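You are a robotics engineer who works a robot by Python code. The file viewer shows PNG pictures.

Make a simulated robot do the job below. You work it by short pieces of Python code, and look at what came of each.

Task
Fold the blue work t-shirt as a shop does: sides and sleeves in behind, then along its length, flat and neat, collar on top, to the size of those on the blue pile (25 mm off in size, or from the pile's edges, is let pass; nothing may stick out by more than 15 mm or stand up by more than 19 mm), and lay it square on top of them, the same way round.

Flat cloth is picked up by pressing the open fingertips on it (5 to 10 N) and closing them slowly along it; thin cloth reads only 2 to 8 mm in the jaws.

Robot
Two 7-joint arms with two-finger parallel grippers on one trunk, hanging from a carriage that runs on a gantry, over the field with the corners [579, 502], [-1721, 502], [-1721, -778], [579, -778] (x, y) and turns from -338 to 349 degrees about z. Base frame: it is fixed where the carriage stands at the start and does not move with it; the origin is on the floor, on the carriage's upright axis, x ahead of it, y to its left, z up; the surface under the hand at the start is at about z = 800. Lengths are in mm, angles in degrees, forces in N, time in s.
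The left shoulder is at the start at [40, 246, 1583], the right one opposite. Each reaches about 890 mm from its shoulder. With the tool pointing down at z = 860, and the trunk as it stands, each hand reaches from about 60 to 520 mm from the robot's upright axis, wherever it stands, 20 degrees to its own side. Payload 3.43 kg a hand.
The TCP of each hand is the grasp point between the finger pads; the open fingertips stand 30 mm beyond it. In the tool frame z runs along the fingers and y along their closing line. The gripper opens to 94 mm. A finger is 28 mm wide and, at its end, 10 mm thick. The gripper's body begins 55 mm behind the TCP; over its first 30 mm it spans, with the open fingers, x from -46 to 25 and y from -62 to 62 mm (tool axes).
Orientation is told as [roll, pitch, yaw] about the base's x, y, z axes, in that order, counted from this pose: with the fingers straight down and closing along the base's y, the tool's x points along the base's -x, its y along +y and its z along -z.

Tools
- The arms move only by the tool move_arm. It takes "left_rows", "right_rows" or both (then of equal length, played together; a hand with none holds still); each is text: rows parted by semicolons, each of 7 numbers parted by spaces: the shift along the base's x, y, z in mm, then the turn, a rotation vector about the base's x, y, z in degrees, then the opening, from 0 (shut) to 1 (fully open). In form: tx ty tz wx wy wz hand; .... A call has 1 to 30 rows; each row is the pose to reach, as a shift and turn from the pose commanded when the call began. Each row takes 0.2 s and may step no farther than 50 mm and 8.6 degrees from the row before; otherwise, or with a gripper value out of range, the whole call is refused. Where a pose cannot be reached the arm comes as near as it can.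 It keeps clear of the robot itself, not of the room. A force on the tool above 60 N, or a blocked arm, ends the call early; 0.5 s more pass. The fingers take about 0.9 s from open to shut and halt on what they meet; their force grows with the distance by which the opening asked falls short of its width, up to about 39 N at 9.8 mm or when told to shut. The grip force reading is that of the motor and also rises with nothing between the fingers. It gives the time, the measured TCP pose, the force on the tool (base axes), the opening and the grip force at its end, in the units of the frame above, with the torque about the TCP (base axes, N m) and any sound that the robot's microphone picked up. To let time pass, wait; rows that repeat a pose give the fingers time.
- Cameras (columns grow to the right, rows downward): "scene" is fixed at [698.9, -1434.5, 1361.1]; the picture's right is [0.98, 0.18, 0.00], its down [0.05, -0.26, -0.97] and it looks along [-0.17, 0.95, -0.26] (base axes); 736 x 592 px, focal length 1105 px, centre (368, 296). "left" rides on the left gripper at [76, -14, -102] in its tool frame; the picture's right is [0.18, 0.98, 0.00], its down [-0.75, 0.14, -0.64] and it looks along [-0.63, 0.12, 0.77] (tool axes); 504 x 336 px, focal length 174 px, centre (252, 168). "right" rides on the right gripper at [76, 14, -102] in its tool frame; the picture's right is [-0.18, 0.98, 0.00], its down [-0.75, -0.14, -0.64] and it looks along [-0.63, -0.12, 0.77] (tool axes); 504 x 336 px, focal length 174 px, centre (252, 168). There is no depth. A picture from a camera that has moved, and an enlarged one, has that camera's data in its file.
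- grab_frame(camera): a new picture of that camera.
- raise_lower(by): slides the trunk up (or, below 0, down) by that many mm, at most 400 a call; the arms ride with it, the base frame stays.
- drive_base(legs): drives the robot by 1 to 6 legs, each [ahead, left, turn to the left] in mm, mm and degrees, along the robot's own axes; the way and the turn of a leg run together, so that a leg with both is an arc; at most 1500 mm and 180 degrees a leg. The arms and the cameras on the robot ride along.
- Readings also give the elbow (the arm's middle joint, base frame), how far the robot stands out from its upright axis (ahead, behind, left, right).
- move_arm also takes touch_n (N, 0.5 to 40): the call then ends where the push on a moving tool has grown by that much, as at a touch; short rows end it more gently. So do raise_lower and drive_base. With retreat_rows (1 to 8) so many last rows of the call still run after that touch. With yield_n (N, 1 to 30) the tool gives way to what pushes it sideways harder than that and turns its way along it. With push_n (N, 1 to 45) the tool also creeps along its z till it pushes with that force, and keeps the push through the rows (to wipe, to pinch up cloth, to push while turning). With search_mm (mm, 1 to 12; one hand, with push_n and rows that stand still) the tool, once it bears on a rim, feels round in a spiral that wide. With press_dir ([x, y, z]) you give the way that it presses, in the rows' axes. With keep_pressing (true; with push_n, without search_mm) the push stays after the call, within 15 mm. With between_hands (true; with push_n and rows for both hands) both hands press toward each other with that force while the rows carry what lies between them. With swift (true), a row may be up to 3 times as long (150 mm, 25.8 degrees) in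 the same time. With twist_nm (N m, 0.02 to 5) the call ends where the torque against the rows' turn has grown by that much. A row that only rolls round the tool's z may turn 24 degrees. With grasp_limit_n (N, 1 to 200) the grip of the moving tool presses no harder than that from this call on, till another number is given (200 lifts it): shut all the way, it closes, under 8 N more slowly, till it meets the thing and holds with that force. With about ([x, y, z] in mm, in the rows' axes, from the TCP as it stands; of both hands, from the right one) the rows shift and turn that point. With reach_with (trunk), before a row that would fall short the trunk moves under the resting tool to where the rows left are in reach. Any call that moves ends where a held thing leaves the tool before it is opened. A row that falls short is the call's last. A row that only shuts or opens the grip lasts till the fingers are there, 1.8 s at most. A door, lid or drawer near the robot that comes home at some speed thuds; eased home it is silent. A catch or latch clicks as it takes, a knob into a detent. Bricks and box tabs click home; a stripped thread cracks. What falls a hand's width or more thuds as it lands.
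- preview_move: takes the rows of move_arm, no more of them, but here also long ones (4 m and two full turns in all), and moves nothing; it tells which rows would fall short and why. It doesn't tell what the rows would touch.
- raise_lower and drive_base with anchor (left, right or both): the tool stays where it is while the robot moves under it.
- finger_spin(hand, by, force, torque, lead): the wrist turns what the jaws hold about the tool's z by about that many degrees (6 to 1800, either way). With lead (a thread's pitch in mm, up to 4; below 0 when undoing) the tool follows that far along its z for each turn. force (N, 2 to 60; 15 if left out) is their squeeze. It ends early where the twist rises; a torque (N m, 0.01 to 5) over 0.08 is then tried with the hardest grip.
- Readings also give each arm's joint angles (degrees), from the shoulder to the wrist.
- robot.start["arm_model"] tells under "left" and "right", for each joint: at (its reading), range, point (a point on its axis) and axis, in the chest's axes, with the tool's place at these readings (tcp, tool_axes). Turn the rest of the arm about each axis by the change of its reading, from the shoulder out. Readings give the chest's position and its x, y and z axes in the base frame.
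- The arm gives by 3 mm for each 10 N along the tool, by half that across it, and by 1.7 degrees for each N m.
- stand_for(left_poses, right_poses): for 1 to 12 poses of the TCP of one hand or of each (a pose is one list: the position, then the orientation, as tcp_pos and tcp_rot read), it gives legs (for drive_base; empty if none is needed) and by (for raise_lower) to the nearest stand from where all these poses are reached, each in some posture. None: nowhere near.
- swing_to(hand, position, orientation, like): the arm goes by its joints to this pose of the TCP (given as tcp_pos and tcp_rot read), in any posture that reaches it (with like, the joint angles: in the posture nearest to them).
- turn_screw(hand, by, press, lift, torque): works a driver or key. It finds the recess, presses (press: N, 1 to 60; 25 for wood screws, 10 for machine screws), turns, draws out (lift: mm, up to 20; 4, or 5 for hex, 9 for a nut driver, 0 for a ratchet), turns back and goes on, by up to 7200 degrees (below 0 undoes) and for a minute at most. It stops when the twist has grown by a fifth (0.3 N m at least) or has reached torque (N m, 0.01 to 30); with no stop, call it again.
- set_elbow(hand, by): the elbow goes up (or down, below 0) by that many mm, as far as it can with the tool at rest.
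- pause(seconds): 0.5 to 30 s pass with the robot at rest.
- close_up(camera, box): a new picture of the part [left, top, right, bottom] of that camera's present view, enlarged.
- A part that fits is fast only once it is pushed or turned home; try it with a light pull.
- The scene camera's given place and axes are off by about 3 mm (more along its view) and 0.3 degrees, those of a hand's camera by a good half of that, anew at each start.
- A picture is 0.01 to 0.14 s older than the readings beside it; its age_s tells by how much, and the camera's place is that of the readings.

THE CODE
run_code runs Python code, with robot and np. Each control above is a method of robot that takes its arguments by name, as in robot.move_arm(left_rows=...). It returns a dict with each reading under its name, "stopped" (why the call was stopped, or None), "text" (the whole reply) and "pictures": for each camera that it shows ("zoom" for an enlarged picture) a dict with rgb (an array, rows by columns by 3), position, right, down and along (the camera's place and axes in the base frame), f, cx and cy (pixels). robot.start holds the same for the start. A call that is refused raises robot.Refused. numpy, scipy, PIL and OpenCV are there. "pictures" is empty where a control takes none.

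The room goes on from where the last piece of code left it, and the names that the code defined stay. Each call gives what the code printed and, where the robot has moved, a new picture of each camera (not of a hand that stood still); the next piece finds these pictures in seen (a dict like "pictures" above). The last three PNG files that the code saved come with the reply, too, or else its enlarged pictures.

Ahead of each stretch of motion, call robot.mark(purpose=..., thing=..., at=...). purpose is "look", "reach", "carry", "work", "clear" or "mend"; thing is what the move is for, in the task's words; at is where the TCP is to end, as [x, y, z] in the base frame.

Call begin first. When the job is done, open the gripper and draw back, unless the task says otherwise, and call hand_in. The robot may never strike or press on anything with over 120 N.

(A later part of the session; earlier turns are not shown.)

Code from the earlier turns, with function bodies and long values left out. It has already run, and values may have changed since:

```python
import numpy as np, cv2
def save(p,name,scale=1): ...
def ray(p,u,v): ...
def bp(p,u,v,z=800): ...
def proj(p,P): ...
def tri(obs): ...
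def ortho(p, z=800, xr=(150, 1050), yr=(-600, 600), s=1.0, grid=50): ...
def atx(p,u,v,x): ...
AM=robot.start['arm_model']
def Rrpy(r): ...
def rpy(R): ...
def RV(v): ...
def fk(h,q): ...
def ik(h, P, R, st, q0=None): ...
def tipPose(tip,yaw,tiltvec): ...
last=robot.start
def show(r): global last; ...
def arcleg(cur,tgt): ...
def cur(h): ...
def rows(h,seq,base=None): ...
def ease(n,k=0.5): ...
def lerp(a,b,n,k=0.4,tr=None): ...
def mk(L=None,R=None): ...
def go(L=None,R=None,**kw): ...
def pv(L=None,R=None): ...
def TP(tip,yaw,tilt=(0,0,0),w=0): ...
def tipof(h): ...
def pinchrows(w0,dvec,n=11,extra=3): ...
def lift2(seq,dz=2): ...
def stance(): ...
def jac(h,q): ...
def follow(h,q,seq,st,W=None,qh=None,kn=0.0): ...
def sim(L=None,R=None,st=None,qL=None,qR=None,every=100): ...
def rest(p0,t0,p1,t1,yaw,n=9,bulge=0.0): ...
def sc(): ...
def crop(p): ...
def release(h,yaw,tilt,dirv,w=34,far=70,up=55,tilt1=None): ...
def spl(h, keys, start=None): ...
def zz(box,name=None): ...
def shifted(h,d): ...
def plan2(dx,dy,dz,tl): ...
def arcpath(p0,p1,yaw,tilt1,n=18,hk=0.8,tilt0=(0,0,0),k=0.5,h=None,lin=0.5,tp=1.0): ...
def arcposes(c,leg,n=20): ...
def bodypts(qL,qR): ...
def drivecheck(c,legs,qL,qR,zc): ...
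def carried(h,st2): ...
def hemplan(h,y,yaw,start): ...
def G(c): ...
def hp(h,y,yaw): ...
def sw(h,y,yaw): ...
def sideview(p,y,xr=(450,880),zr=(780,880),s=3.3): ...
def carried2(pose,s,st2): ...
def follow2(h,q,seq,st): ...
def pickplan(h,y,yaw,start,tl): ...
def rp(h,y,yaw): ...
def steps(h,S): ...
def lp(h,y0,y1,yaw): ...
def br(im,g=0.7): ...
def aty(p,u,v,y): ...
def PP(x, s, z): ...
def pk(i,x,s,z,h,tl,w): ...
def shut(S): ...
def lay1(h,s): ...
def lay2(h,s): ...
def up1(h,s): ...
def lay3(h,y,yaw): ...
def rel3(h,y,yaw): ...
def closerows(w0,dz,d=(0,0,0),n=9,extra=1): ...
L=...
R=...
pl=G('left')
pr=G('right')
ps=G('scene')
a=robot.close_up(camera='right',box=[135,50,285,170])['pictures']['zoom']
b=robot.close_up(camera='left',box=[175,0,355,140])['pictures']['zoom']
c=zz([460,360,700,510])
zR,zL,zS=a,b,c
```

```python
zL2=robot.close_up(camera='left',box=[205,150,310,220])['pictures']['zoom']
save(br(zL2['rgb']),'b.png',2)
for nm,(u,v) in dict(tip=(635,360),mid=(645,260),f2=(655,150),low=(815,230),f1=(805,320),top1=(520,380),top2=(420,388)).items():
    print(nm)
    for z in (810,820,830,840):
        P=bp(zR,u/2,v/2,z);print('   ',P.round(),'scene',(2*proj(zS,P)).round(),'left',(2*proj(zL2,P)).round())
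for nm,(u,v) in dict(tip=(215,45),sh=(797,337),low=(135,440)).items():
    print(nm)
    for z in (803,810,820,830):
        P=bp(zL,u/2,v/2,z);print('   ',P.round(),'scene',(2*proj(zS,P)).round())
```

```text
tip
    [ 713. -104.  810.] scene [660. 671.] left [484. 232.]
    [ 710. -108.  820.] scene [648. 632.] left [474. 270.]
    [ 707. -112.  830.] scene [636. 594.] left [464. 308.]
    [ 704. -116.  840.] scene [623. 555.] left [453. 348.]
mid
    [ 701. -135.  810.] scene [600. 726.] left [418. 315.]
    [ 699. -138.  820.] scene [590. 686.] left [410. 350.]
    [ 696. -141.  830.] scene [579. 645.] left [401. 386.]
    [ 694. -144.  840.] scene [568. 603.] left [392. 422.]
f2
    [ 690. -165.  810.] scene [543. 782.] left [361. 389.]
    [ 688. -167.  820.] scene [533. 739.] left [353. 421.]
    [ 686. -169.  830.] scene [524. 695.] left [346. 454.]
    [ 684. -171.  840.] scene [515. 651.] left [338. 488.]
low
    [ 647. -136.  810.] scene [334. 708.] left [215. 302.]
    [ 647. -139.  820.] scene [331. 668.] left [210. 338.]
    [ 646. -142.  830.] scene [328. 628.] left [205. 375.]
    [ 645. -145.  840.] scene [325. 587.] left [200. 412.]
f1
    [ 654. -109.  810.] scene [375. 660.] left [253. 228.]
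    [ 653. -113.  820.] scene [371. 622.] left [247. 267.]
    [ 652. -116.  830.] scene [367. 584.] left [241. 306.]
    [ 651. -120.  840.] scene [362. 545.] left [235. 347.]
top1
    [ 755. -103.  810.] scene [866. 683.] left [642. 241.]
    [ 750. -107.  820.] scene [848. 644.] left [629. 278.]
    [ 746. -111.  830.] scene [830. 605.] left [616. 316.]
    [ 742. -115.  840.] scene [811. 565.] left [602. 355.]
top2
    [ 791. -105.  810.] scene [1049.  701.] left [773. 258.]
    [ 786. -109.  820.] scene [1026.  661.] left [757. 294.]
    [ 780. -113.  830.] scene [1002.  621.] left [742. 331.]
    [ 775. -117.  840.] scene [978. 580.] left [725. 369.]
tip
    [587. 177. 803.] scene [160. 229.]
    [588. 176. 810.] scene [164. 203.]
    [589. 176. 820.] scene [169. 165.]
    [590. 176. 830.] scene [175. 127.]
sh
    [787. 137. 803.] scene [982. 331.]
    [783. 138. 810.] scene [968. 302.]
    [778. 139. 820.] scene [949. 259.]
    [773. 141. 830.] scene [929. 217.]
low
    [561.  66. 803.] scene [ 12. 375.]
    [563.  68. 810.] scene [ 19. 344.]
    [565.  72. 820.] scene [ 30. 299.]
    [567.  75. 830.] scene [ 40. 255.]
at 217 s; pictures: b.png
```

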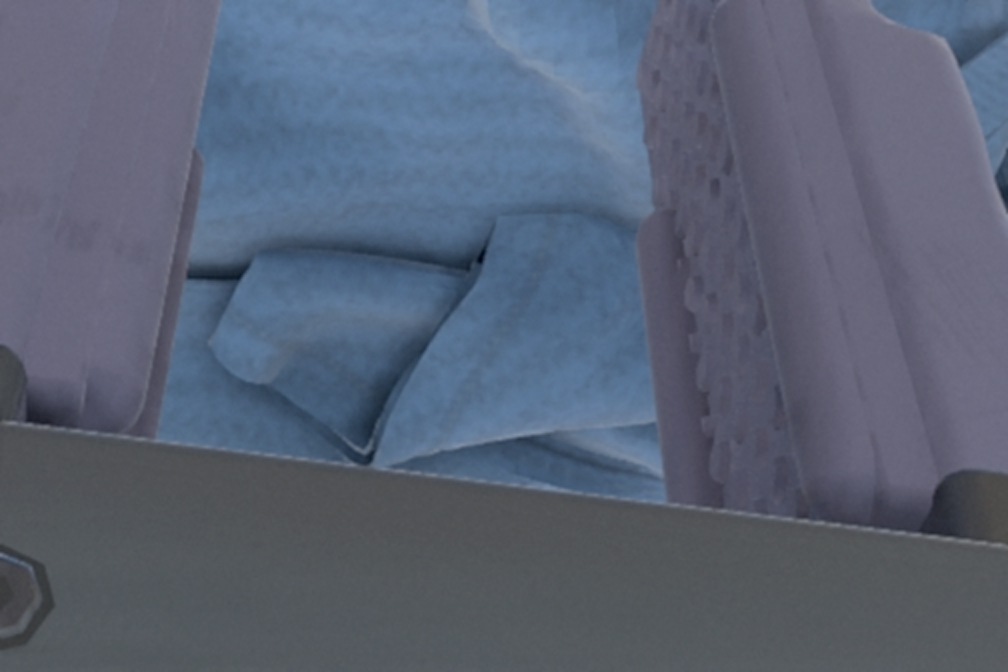

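```python
print(tri([(zL2,375/2,465/2),(zS,580/2,650/2),(zR,645/2,178/2)]))
for z in (828,835):
    print(z,[bp(zL2,u/2,v/2,z).round() for u,v in [(375,465),(450,445),(540,430),(655,422)]])
    print('  ',[bp(zS,u/2,v/2,z).round() for u,v in [(580,650),(680,632),(790,622),(900,640)]])
    print('  ',[bp(zR,u/2,v/2,z).round() for u,v in [(650,150),(580,190),(500,235),(400,280)]])
print('flap loop top',[ (aty(zS,u/2,v/2,-180)) for u,v in [(530,742),(650,750),(780,758)]])
L1=spl('left',[(8,(608,152,860),-125,(0,0,0),42),(12,(608,152,815),-125,(0,0,0),42)])
R1=spl('right',[(8,(706,-150,875),44,(0,0,0),42),(12,(706,-150,846),44,(0,0,0),42)])
print(steps('left',L1),steps('right',R1));pv(L1,R1);q=sim(L1,R1)
```

```text
(array([ 692.57974573, -164.2634402 ,  837.39414858]), [array([ 0.1, -0.3]), array([-9.7,  1.4]), array([-6.7,  2.1])])
828 [array([ 695., -176.,  828.]), array([ 714., -166.,  828.]), array([ 737., -158.,  828.]), array([ 768., -152.,  828.])]
   [array([ 696., -139.,  828.]), array([ 716., -126.,  828.]), array([ 738., -117.,  828.]), array([ 760., -122.,  828.])]
   [array([ 688., -169.,  828.]), array([ 710., -163.,  828.]), array([ 738., -155.,  828.]), array([ 773., -147.,  828.])]
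835 [array([ 693., -167.,  835.]), array([ 712., -158.,  835.]), array([ 734., -150.,  835.]), array([ 765., -144.,  835.])]
   [array([ 696., -156.,  835.]), array([ 716., -143.,  835.]), array([ 738., -134.,  835.]), array([ 759., -140.,  835.])]
   [array([ 686., -171.,  835.]), array([ 708., -164.,  835.]), array([ 735., -156.,  835.]), array([ 770., -149.,  835.])]
flap loop top [array([ 688., -180.,  825.]), array([ 711., -180.,  825.]), array([ 736., -180.,  825.])]
(np.float64(23.6), np.float64(4.4)) (np.float64(21.8), np.float64(5.8))
every row is in reach
left end q [ -11.    3.  -13.   90.   -2.  -79. -108.] margin [ 53.  26. 122.  33.  71.  15.  64.] max x elbow/J5/J6 [303. 551. 624.] elbow end [ 274.  248. 1137.] min elbow z 1136.0
right end q [  8.  -6. -17.  72.  26. -81. -54.] margin [ 65.  17. 123.  38.  57.  16.  97.] max x elbow/J5/J6 [364. 630. 706.] elbow end [ 364. -211. 1148.] min elbow z 1136.0
at 217 s; pictures: scene
```

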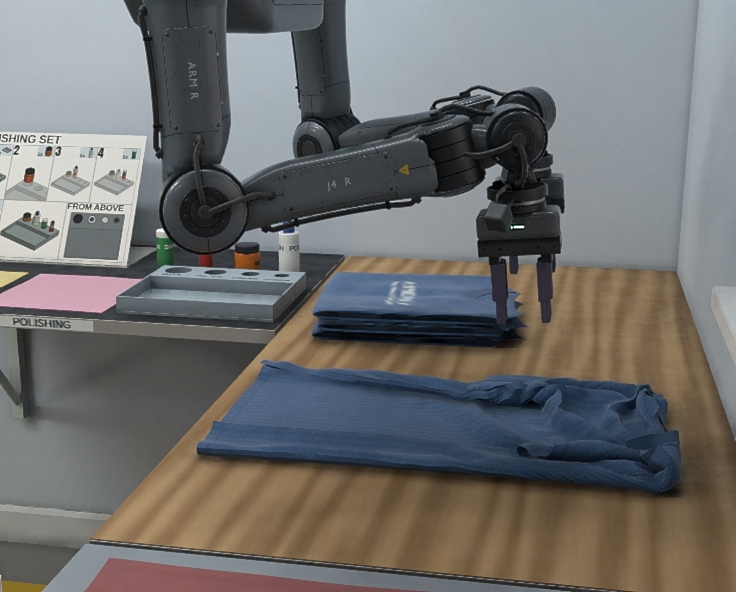

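```python
L1=spl('left',[(8,(608,152,858),-125,(0,0,0),42),(12,(608,152,815),-125,(0,0,0),42)])
R1=spl('right',[(9,(706,-152,868),22,(0,0,0),40),(12,(706,-152,843),22,(0,0,0),40)])
print(steps('left',L1),steps('right',R1));t=pv(L1,R1);q=sim(L1,R1)
# the spread that follows
sL=TP((608,152,803),-125);sR=TP((712,-168,823),22)
L2=spl('left',[(6,(655,185,900),-138,(0,0,0),0),(16,(775,290,1010),-160,(0,0,0),0)],start=sL)
R2=spl('right',[(6,(725,-225,910),22,(0,0,0),0),(16,(735,-340,1010),22,(0,0,0),0)],start=sR)
sim(L2,R2,qL=q['left'],qR=q['right'])
if 'every row' in t:
    robot.mark(purpose='mend',thing='blue work t-shirt (both sleeves)',at=[608,152,845])
    go(L1,R1)
    a=robot.close_up(camera='right',box=[170,110,350,230])['pictures']['zoom']
    b=robot.close_up(camera='left',box=[150,110,330,230])['pictures']['zoom']
    save(br(np.hstack([b['rgb'],a['rgb']])),'a.png',1.7);save(br(zz([460,360,700,510])['rgb']),'c.png',1.6)
```

```text
(np.float64(24.1), np.float64(4.4)) (np.float64(20.0), np.float64(7.5))
every row is in reach
left end q [ -11.    3.  -13.   90.   -2.  -79. -107.] margin [ 53.  26. 122.  33.  71.  16.  64.] max x elbow/J5/J6 [303. 551. 624.] elbow end [ 274.  248. 1137.] min elbow z 1136.0
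right end q [  9.  -8. -15.  70.  33. -80. -41.] margin [ 65.  15. 122.  37.  48.  16.  99.] max x elbow/J5/J6 [368. 633. 706.] elbow end [ 368. -201. 1150.] min elbow z 1136.0
left end q [  16.   -2.   17.   91.  -23. -107. -152.] margin [ 56.  19. 130.  44.  61.   8.  20.] max x elbow/J5/J6 [430. 701. 775.] elbow end [ 430.  229. 1159.] min elbow z 1135.0
right end q [  13.    9.   -4.   93.   30. -109.  -52.] margin [ 76.  15. 134.  51.  51.   6. 120.] max x elbow/J5/J6 [390. 671. 735.] elbow end [ 390. -308. 1157.] min elbow z 1147.0
t 220.0 stopped None base [255.3, -6.7, -2.4] chest [254.8, -6.9, 1475.2]
  left [608.8, 152.3, 844.6] [-0.2, 0.1, -124.8] F [-0.3, 1.2, 1.2] w 40.6 g 0.1 q [-10.2, 3.4, -13.2, 89.3, -3.8, -78.8, -105.0] el [276.0, 252.0, 1137.0]
  right [706.6, -151.2, 872.5] [0.2, 0.2, 22.2] F [0.0, 0.0, 1.3] w 40.8 g 0.0 q [9.1, -8.1, -15.4, 70.4, 31.3, -80.1, -39.0] el [369.0, -202.0, 1150.0]
at 220 s; pictures: scene, right, left, a.png, c.png
```

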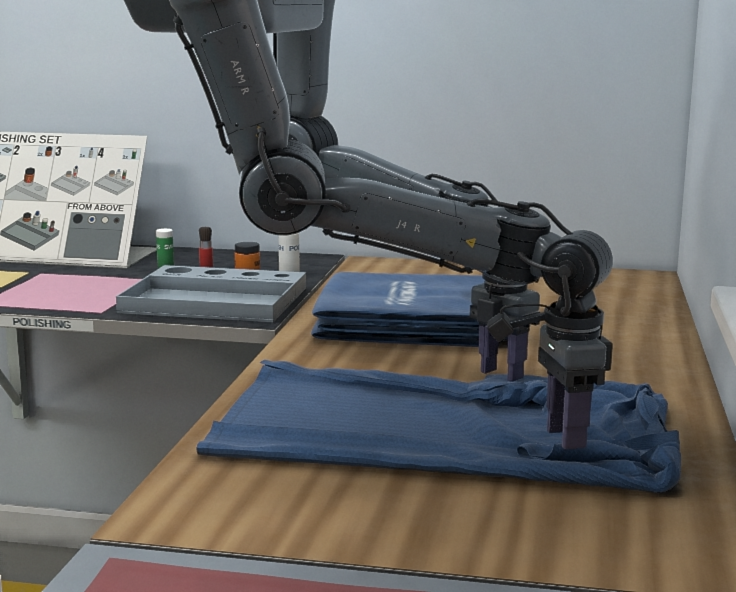

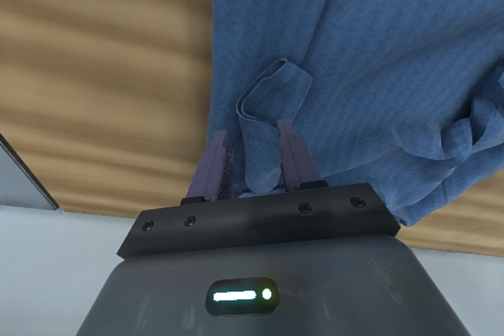

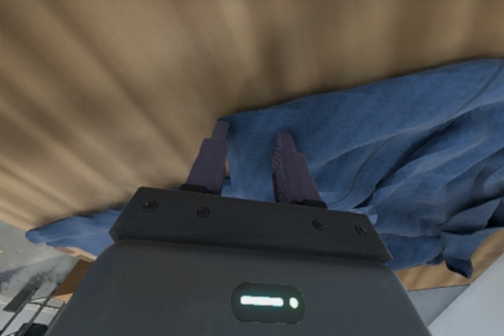

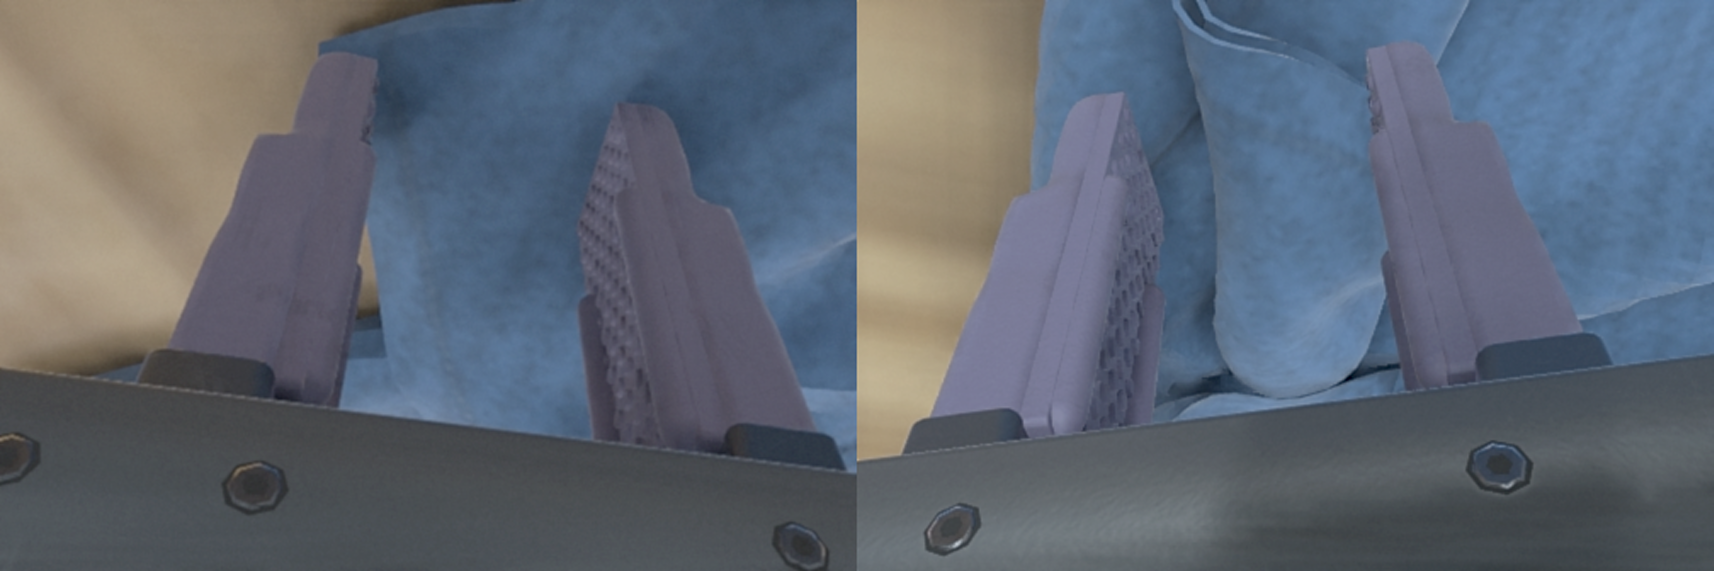

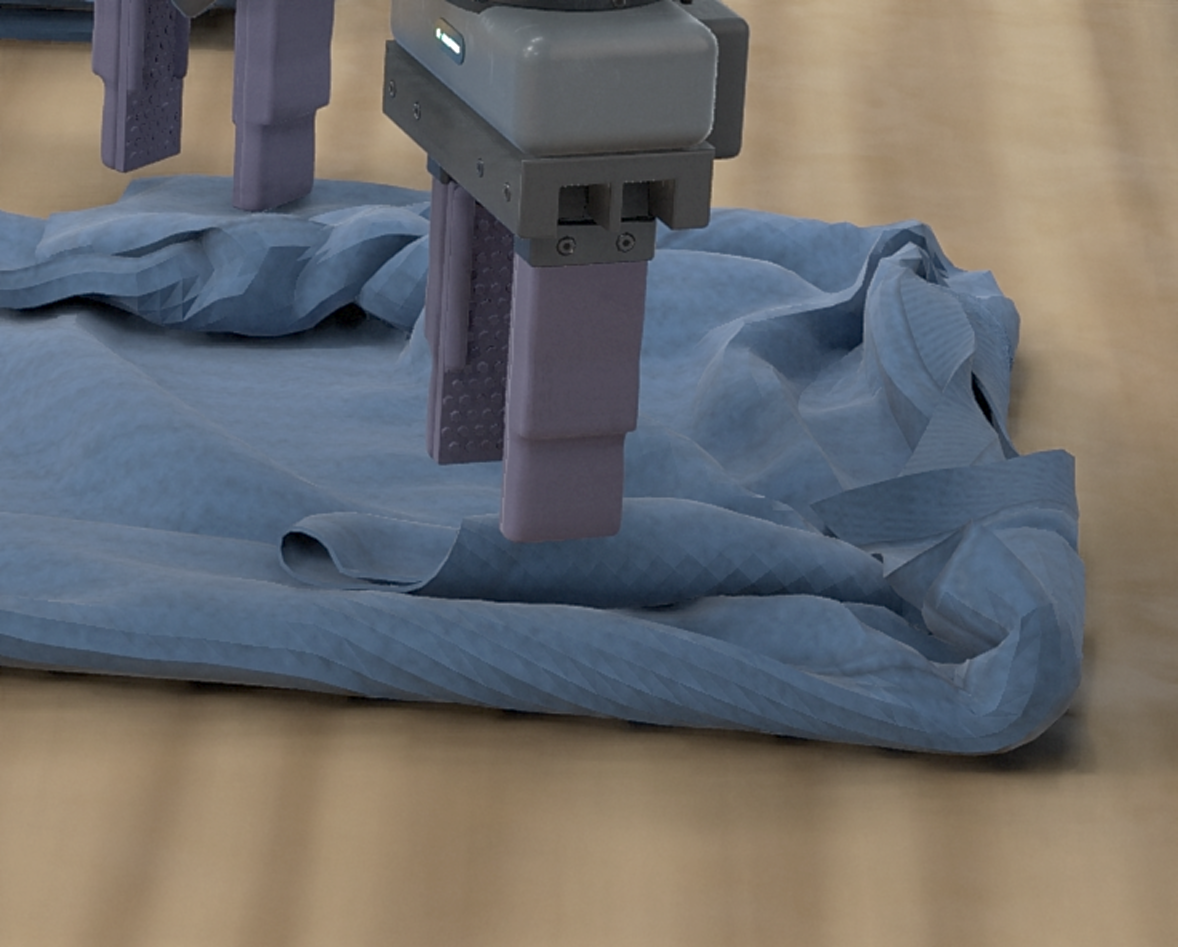

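```python
robot.mark(purpose='mend',thing='blue work t-shirt (both sleeves)',at=[622,143,832])
r=show(robot.move_arm(left_rows=closerows(40.6,-14.5,(0.82,-0.57,0),n=9,extra=2),right_rows=closerows(40.8,-19.5,(0.342,-0.94,0),n=9,extra=2),grasp_limit_n=20))
a=robot.close_up(camera='right',box=[170,90,350,210])['pictures']['zoom']
b=robot.close_up(camera='left',box=[150,90,330,210])['pictures']['zoom']
save(br(np.hstack([b['rgb'],a['rgb']])),'a.png',1.7);save(br(zz([460,360,700,510])['rgb']),'c.png',1.6)
```

```text
t 223.5 stopped None base [255.3, -6.7, -2.4] chest [254.7, -6.6, 1475.2]
  left [623.3, 142.8, 833.7] [0.1, -0.1, -124.9] F [-3.9, 2.5, 9.1] w 4.6 g 20.2 q [-7.1, 2.6, -13.9, 84.6, -4.0, -76.9, -104.3] el [294.0, 246.0, 1135.0]
  right [712.4, -167.9, 853.6] [0.3, 0.2, 22.2] F [-2.2, 0.7, 0.4] w 3.8 g 20.1 q [10.3, -8.7, -10.8, 65.9, 27.7, -76.6, -39.6] el [377.0, -202.0, 1152.0]
at 224 s; pictures: scene, right, left, a.png, c.png
```

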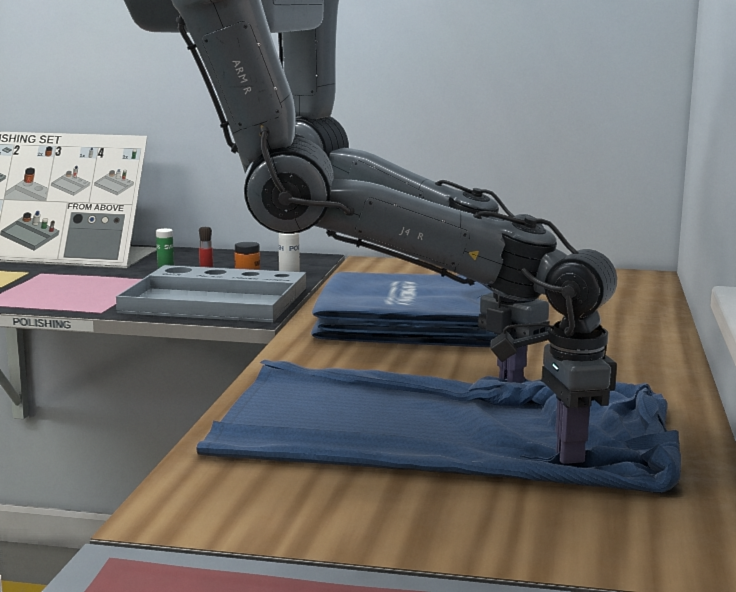

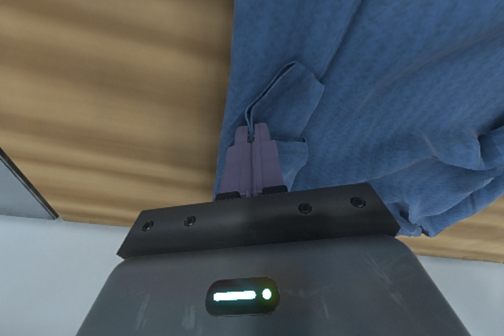

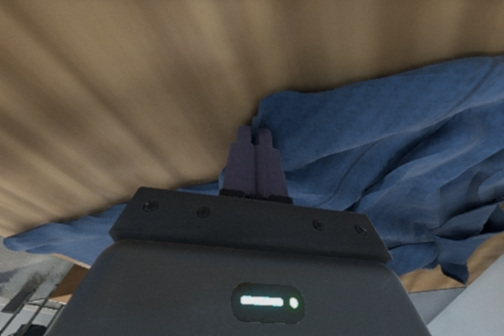

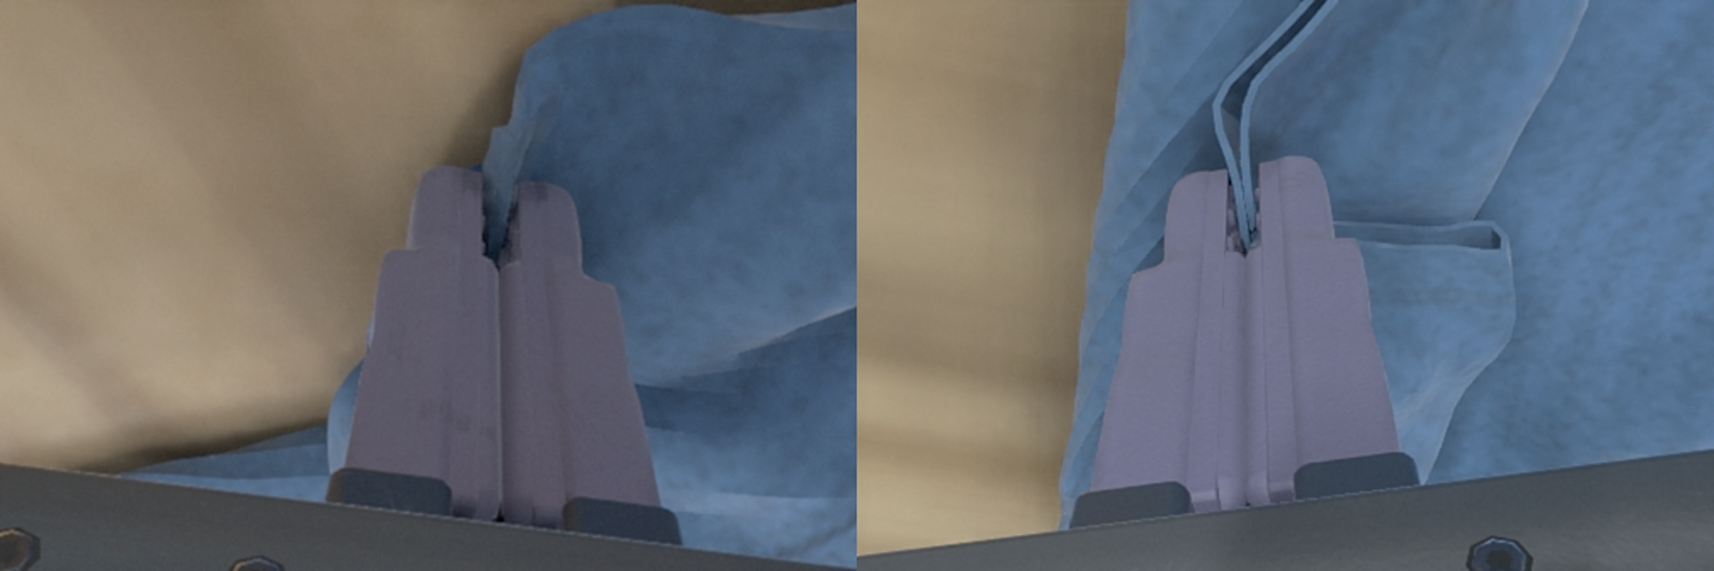

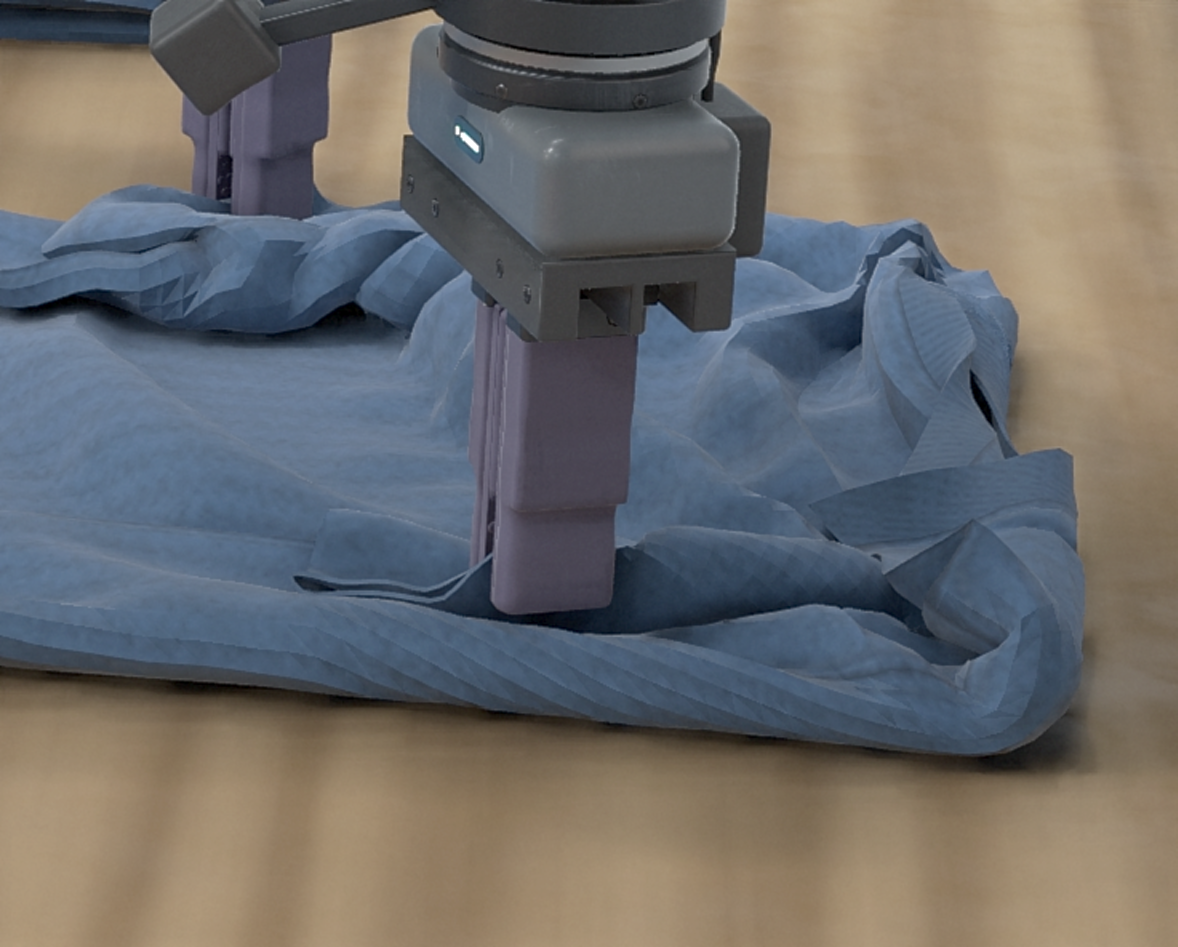

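```python
L2=shut(spl('left',[(6,(655,180,895),-136,(0,0,0),0),(17,(775,285,1005),-158,(0,0,0),0)]))
R2=shut(spl('right',[(6,(720,-225,905),22,(0,0,0),0),(17,(735,-342,1005),22,(0,0,0),0)]))
print(steps('left',L2),steps('right',R2));t=pv(L2,R2)
if 'every row' in t:
    robot.mark(purpose='mend',thing='blue work t-shirt (spread it)',at=[775,285,1035])
    go(L2,R2)
    save(br(zz([180,230,736,560])['rgb']),'c.png',2)
```

```text
(np.float64(19.6), np.float64(2.0)) (np.float64(17.6), np.float64(0.1))
every row is in reach
t 227.7 stopped None base [255.3, -6.7, -2.4] chest [254.6, -6.8, 1474.6]
  left [773.9, 285.0, 1031.5] [-0.3, 0.3, -158.2] F [1.2, -1.4, 1.1] w 4.4 g 20.0 q [15.7, -1.7, 16.2, 90.5, -23.0, -106.1, -148.6] el [426.0, 230.0, 1156.0]
  right [734.7, -341.8, 1034.5] [-0.1, -0.1, 21.9] F [1.4, -0.3, -0.5] w 3.8 g 20.6 q [13.2, 8.1, -3.2, 92.7, 29.5, -107.7, -51.5] el [389.0, -306.0, 1155.0]
at 229 s; pictures: scene, right, left, c.png
```

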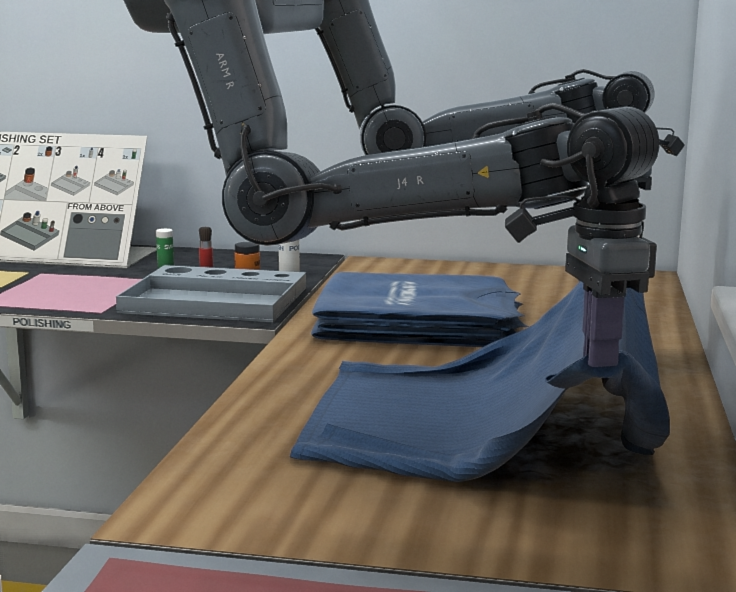

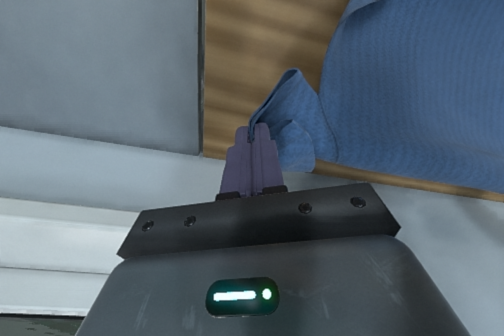

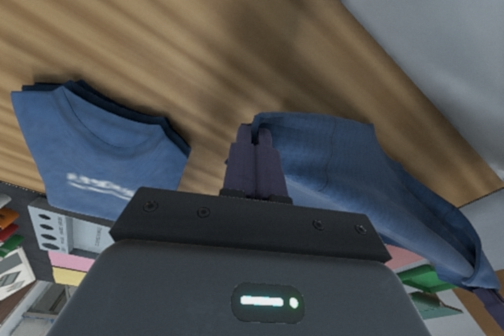

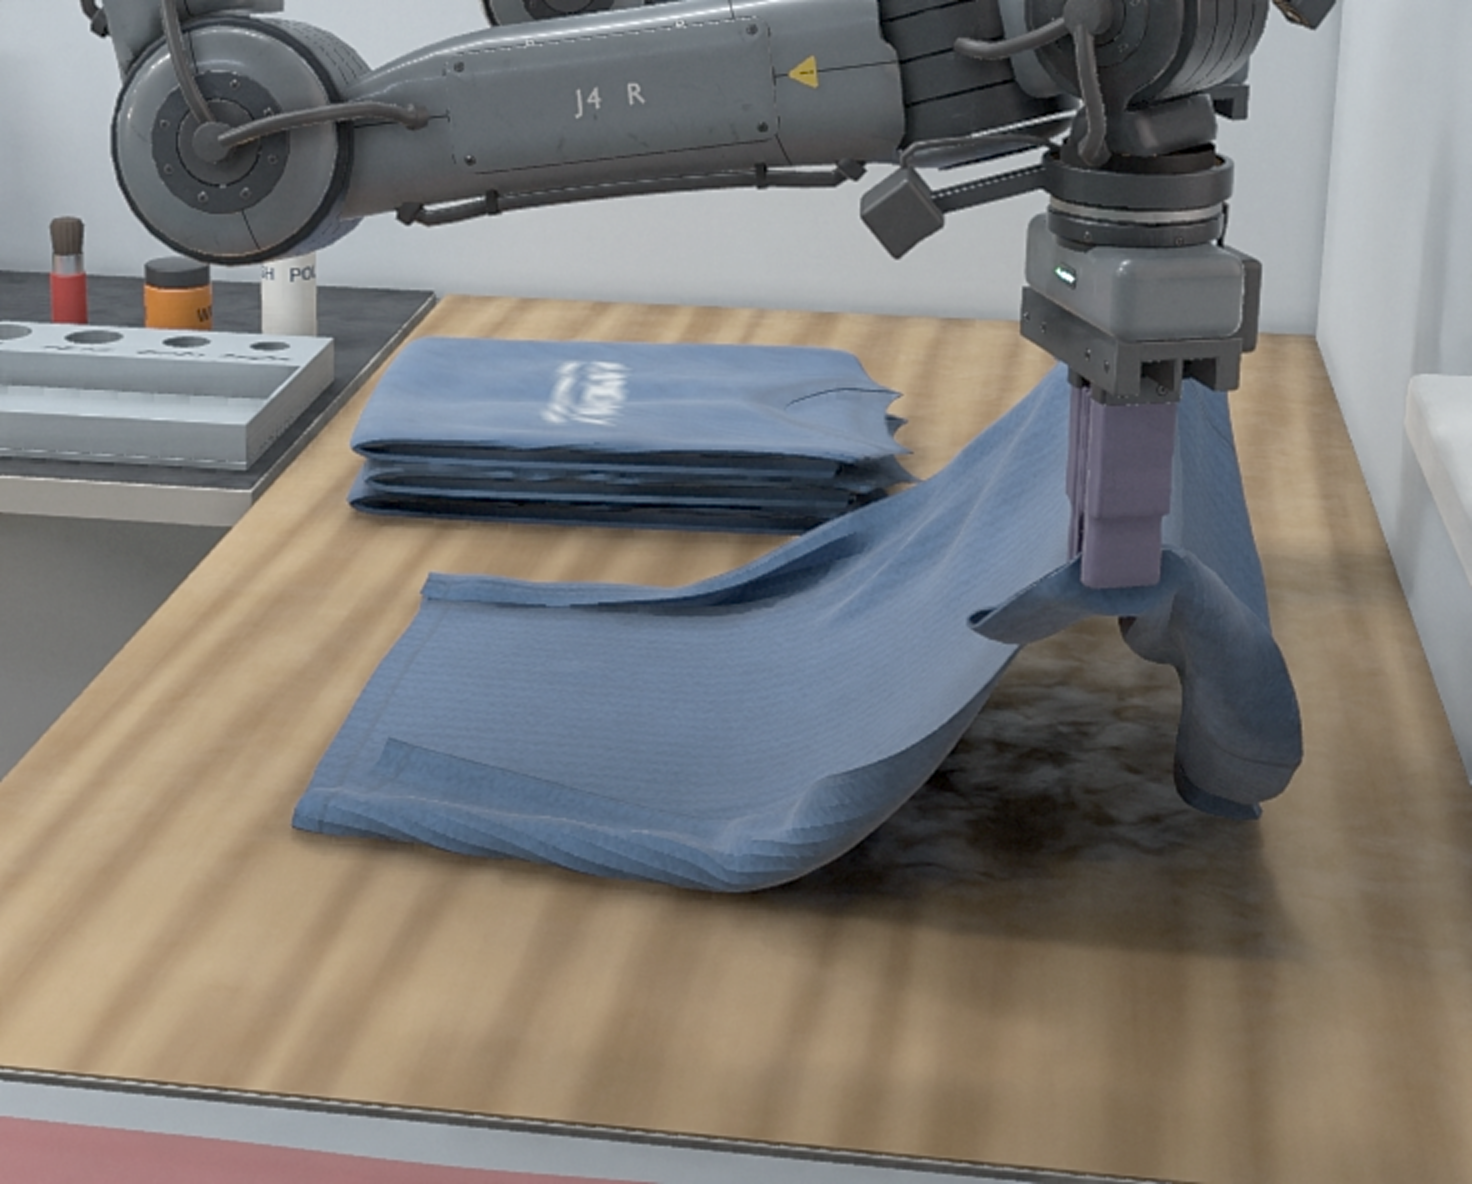

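```python
c=zz([560,340,700,480]);b=robot.close_up(camera='left',box=[300,90,504,310])['pictures']['zoom'];a=robot.close_up(camera='right',box=[230,40,420,210])['pictures']['zoom']
save(br(c['rgb'],0.6),'c.png',1.5);save(br(b['rgb']),'b.png',2);save(br(a['rgb']),'a.png',2)
pl=G('left');ps=G('scene')
for z in (800,815,830,850): print(z,bp(ps,654,454,z).round(),bp(ps,625,447,z).round(),bp(pl,374,125,z).round())
print(bp(ps,291,457,803).round(),bp(ps,339,375,803).round(),bp(ps,464,480,803).round())
```

```text
800 [822. -80. 800.] [786. -63. 800.] [838.  29. 800.]
815 [ 818. -116.  815.] [ 784. -100.  815.] [838.  42. 815.]
830 [ 815. -152.  830.] [ 782. -137.  830.] [838.  55. 830.]
850 [ 811. -201.  850.] [ 778. -185.  850.] [838.  73. 850.]
[ 370. -180.  803.] [365. 139. 803.] [ 591. -209.  803.]
at 230 s; pictures: c.png, b.png, a.png
```

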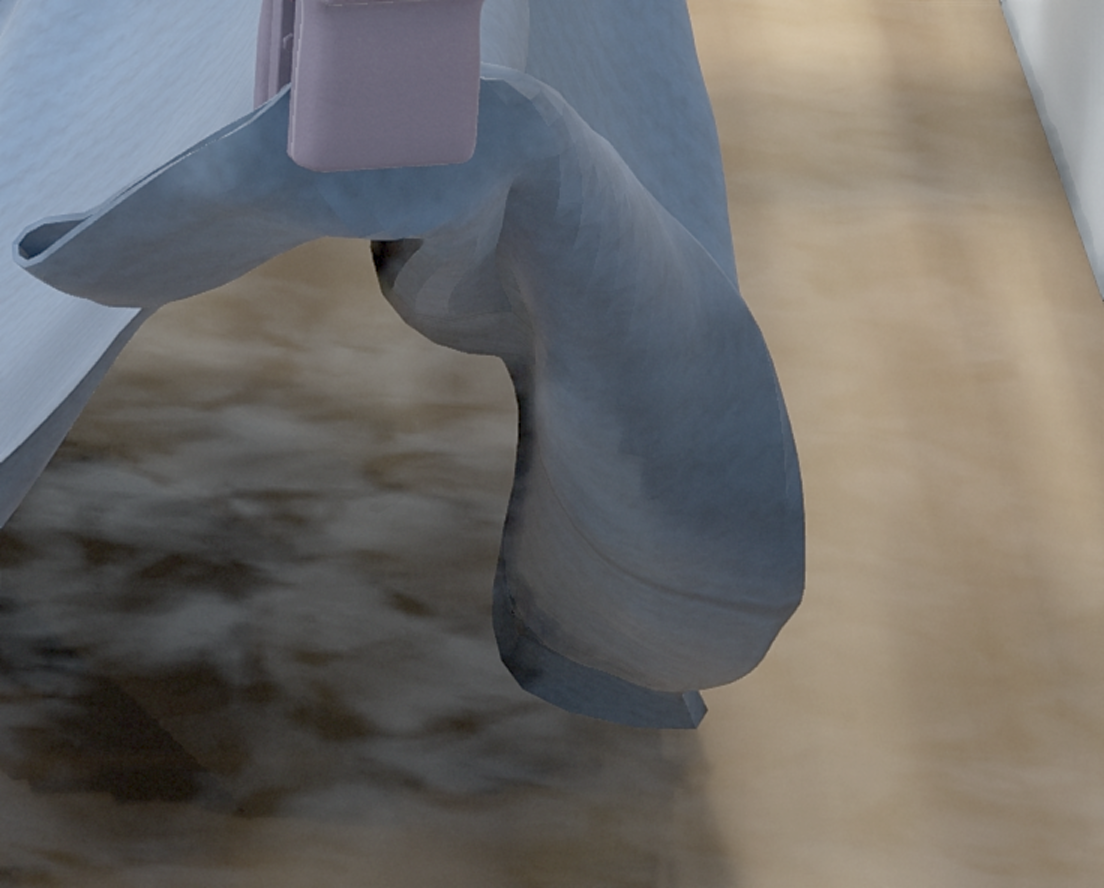

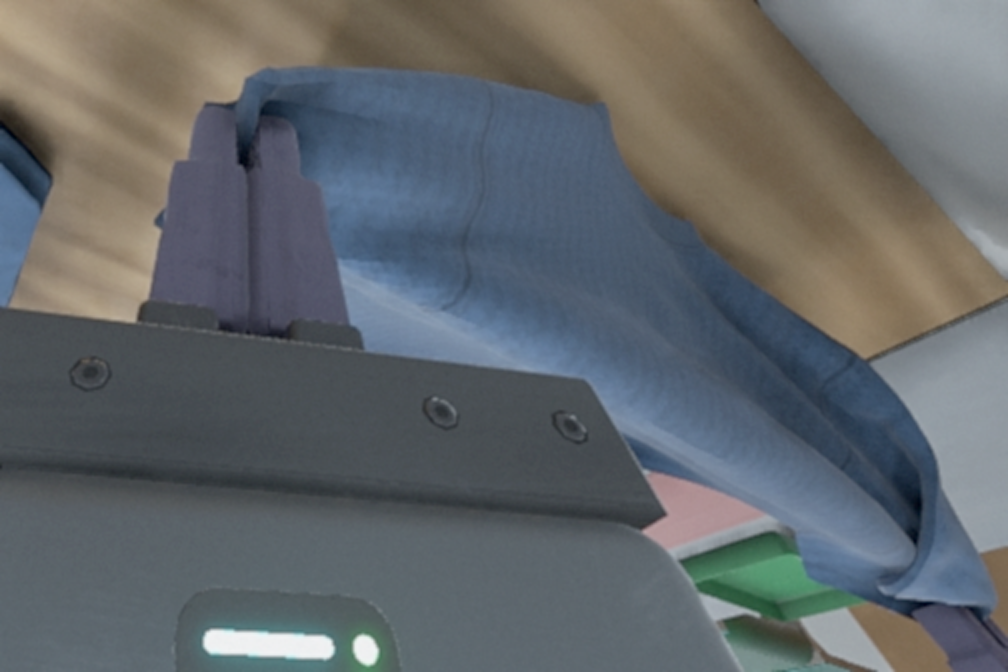

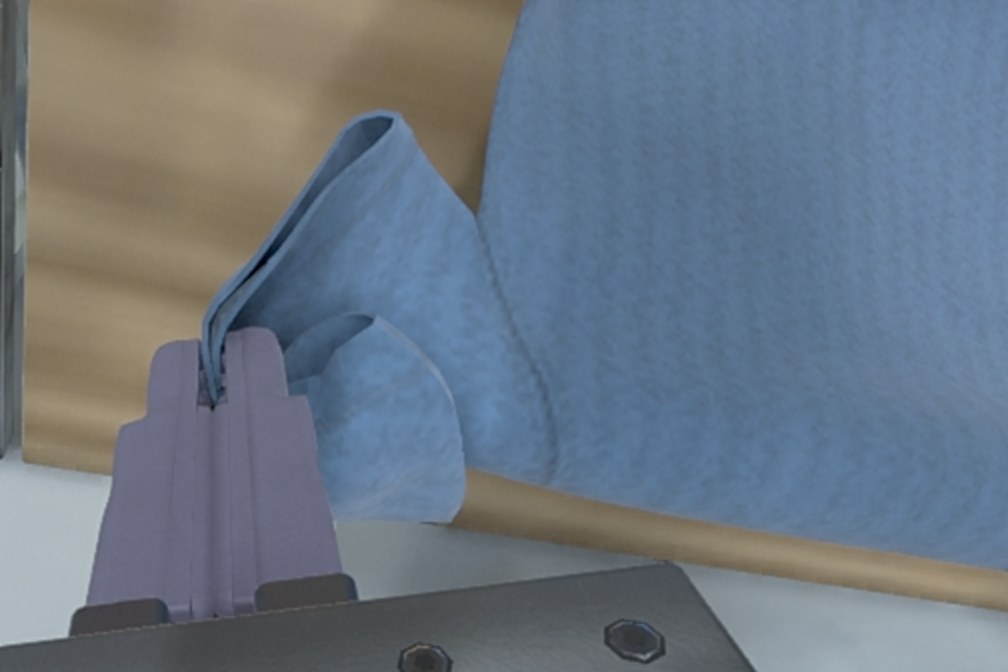

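```python
for (x,z,t) in [(680,1345,-60),(700,1345,-70),(720,1345,-55),(700,1345,-45)]:
    L3=shut(spl('left',[(10,(735,282,1180),-158,(0,t/2,0),0),(20,(x+10,278,z),-158,(0,t,0),0)]))
    R3=shut(spl('right',[(10,(710,-348,1180),22,(0,t/2,0),0),(20,(x-10,-354,z-15),22,(0,t,0),0)]))
    print(x,z,t,steps('left',L3),steps('right',R3));pv(L3,R3);sim(L3,R3)
print([AM[h]['range'] for h in ('left','right')])
```

```text
680 1345 -60 (np.float64(19.1), np.float64(3.0)) (np.float64(19.0), np.float64(3.0))
left hand would fall short: row 14, 15, 16, 17, 18, 19, 20 (row 14: the arm would meet the robot's body; short by 5.0 mm and 1.0 degrees; the last pose is in reach with the trunk moved by -200.0 mm; with reach_with the robot looks for a place from which the rows are in reach)
right hand would fall short: row 16, 17, 18, 19, 20 (row 16: joint 4 at its end (1 is at the shoulder); short by 11.0 mm and 2.0 degrees; the last pose is in reach with the trunk moved by 150.0 mm; with reach_with the robot looks for a place from which the rows are in reach)
left end q [  11.  -35.   26.  158.  -12.  -99. -187.] margin [ 74. -12. 120. -14.  59.   8. -15.] max x elbow/J5/J6 [417. 685. 758.] elbow end [ 380.   52. 1199.] min elbow z 1148.0
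right end q [   6.   -3.   11.  154.   44. -104.  -76.] margin [ 69.  20. 136. -10.  40.   6.  96.] max x elbow/J5/J6 [380. 658. 721.] elbow end [ 348. -245. 1141.] min elbow z 1139.0
700 1345 -70 (np.float64(19.5), np.float64(3.5)) (np.float64(19.2), np.float64(3.5))
left hand would fall short: row 12, 13, 14, 15, 16, 17, 18, 19, 20 (row 12: the arm would meet the robot's body; short by 14.0 mm and 3.0 degrees; the last pose is in reach with the trunk moved by 150.0 mm; with reach_with the robot looks for a place from which the rows are in reach)
right hand would fall short: row 16, 17, 18, 19, 20 (row 16: joint 4 at its end (1 is at the shoulder); short by 11.0 mm and 3.0 degrees; the last pose is in reach with the trunk moved by 100.0 mm; with reach_with the robot looks for a place from which the rows are in reach)
left end q [  16.  -54.   31.  156.    7.  -84. -224.] margin [ 71. -31. 116. -12.  59.   9. -52.] max x elbow/J5/J6 [414. 683. 755.] elbow end [ 378.  -31. 1278.] min elbow z 1146.0
right end q [  14.  -25.   19.  152.   57.  -96. -110.] margin [ 67.  -2. 128.  -8.  27.   7.  62.] max x elbow/J5/J6 [393. 655. 718.] elbow end [ 393. -125. 1179.] min elbow z 1137.0
720 1345 -55 (np.float64(19.7), np.float64(2.8)) (np.float64(19.4), np.float64(2.8))
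left hand would fall short: row 17, 18, 19, 20 (row 17: the arm would meet the robot's body; short by 13.0 mm and 2.0 degrees; the last pose is in reach with the trunk moved by -150.0 mm; with reach_with the robot looks for a place from which the rows are in reach)
right hand would fall short: row 20 (row 20: joint 4, 5 at its end (1 is at the shoulder); short by 8.0 mm and 2.0 degrees; the last pose is in reach with the trunk moved by 50.0 mm; with reach_with the robot looks for a place from which the rows are in reach)
left end q [  18.  -25.   25.  149.  -18. -105. -173.] margin [ 75.  -2. 122.  -5.  59.   6.  -1.] max x elbow/J5/J6 [422. 685. 757.] elbow end [ 422.  102. 1185.] min elbow z 1148.0
right end q [  11.    3.    8.  146.   39. -106.  -65.] margin [ 71.  26. 139.  -2.  45.   4. 107.] max x elbow/J5/J6 [380. 657. 720.] elbow end [ 380. -283. 1150.] min elbow z 1145.0
700 1345 -45 (np.float64(19.3), np.float64(2.3)) (np.float64(19.1), np.float64(2.3))
left hand would fall short: row 13, 14, 15, 16, 17, 18, 19, 20 (row 13: joint 6 at its end (1 is at the shoulder); short by 18.0 mm and 2.0 degrees; the last pose is in reach with the trunk moved by -100.0 mm; with reach_with the robot looks for a place from which the rows are in reach)
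right hand would fall short: row 8, 9, 10, 11, 12, 13, 14, 15, 16, 17, 18, 19, 20 (row 8: the arm would meet the robot's body; short by 15.0 mm and 2.0 degrees; another posture of the arm reaches the last pose; with reach_with the robot looks for a place from which the rows are in reach)
left end q [  23.  -19.   23.  148.  -19. -121. -169.] margin [ 77.   4. 124.  -4.  60.  -6.   3.] max x elbow/J5/J6 [455. 687. 760.] elbow end [ 455.  131. 1188.] min elbow z 1151.0
right end q [  15.   13.    7.  145.   34. -120.  -54.] margin [ 74.  32. 140.  -1.  50.  -5. 118.] max x elbow/J5/J6 [393. 660. 723.] elbow end [ 393. -339. 1164.] min elbow z 1151.0
[[[-66.0, 170.0], [-23.0, 147.0], [-147.0, 147.0], [2.0, 144.0], [-84.0, 84.0], [-115.0, 115.0], [-172.0, 172.0]], [[-66.0, 170.0], [-23.0, 147.0], [-147.0, 147.0], [2.0, 144.0], [-84.0, 84.0], [-115.0, 115.0], [-172.0, 172.0]]]
at 230 s; pictures: scene
```

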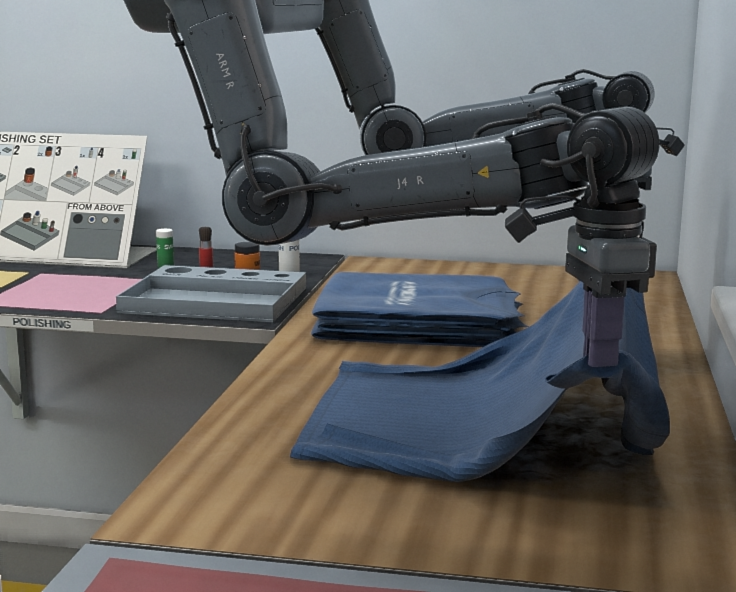

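```python
robot.mark(purpose='mend',thing='blue work t-shirt (let it hang out)',at=[-50,265,1185])
show(robot.raise_lower(by=148))
save(br(G('scene')['rgb']),'s0.png',1)
c=last['robot x, y, heading'];leg=arcleg(c,[-570,-25,c[2]]);print(leg)
show(robot.drive_base(legs=[leg]))
ps=G('scene');pl=G('left');pr=G('right')
save(br(ps['rgb']),'s.png',1.5);save(br(np.hstack([pl['rgb'],pr['rgb']])),'h.png',1.7)
```

```text
t 231.8 stopped None base [255.3, -6.7, -2.4] chest [254.7, -6.9, 1622.4]
  left [773.9, 284.5, 1178.9] [-0.3, 0.4, -158.1] F [-1.3, -0.3, -0.2] w 4.4 g 20.1 q [15.5, -1.6, 15.9, 90.6, -22.5, -105.9, -148.8] el [425.0, 231.0, 1304.0]
  right [734.6, -341.6, 1182.4] [-0.1, -0.1, 21.9] F [0.6, 0.0, 0.1] w 3.8 g 20.5 q [13.3, 8.5, -3.8, 92.7, 30.8, -107.8, -52.2] el [389.0, -307.0, 1303.0]
[-823.8097472173434, -52.84392481351755, 0.0]
t 236.9 stopped None base [-546.1, -25.3, -2.5] chest [-546.5, -24.6, 1622.5]
  left [-26.7, 265.9, 1179.7] [-0.2, 0.4, -158.2] F [-1.7, -1.6, -0.2] w 4.4 g 19.7 q [15.6, -1.7, 15.9, 90.6, -22.5, -106.0, -148.9] el [-376.0, 213.0, 1304.0]
  right [-67.0, -360.4, 1182.8] [-0.1, -0.1, 21.8] F [-1.3, 1.4, 0.4] w 3.8 g 20.7 q [13.3, 8.5, -3.7, 92.7, 30.8, -107.9, -52.3] el [-413.0, -325.0, 1303.0]
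at 239 s; pictures: scene, right, left, s0.png, s.png, h.png
```

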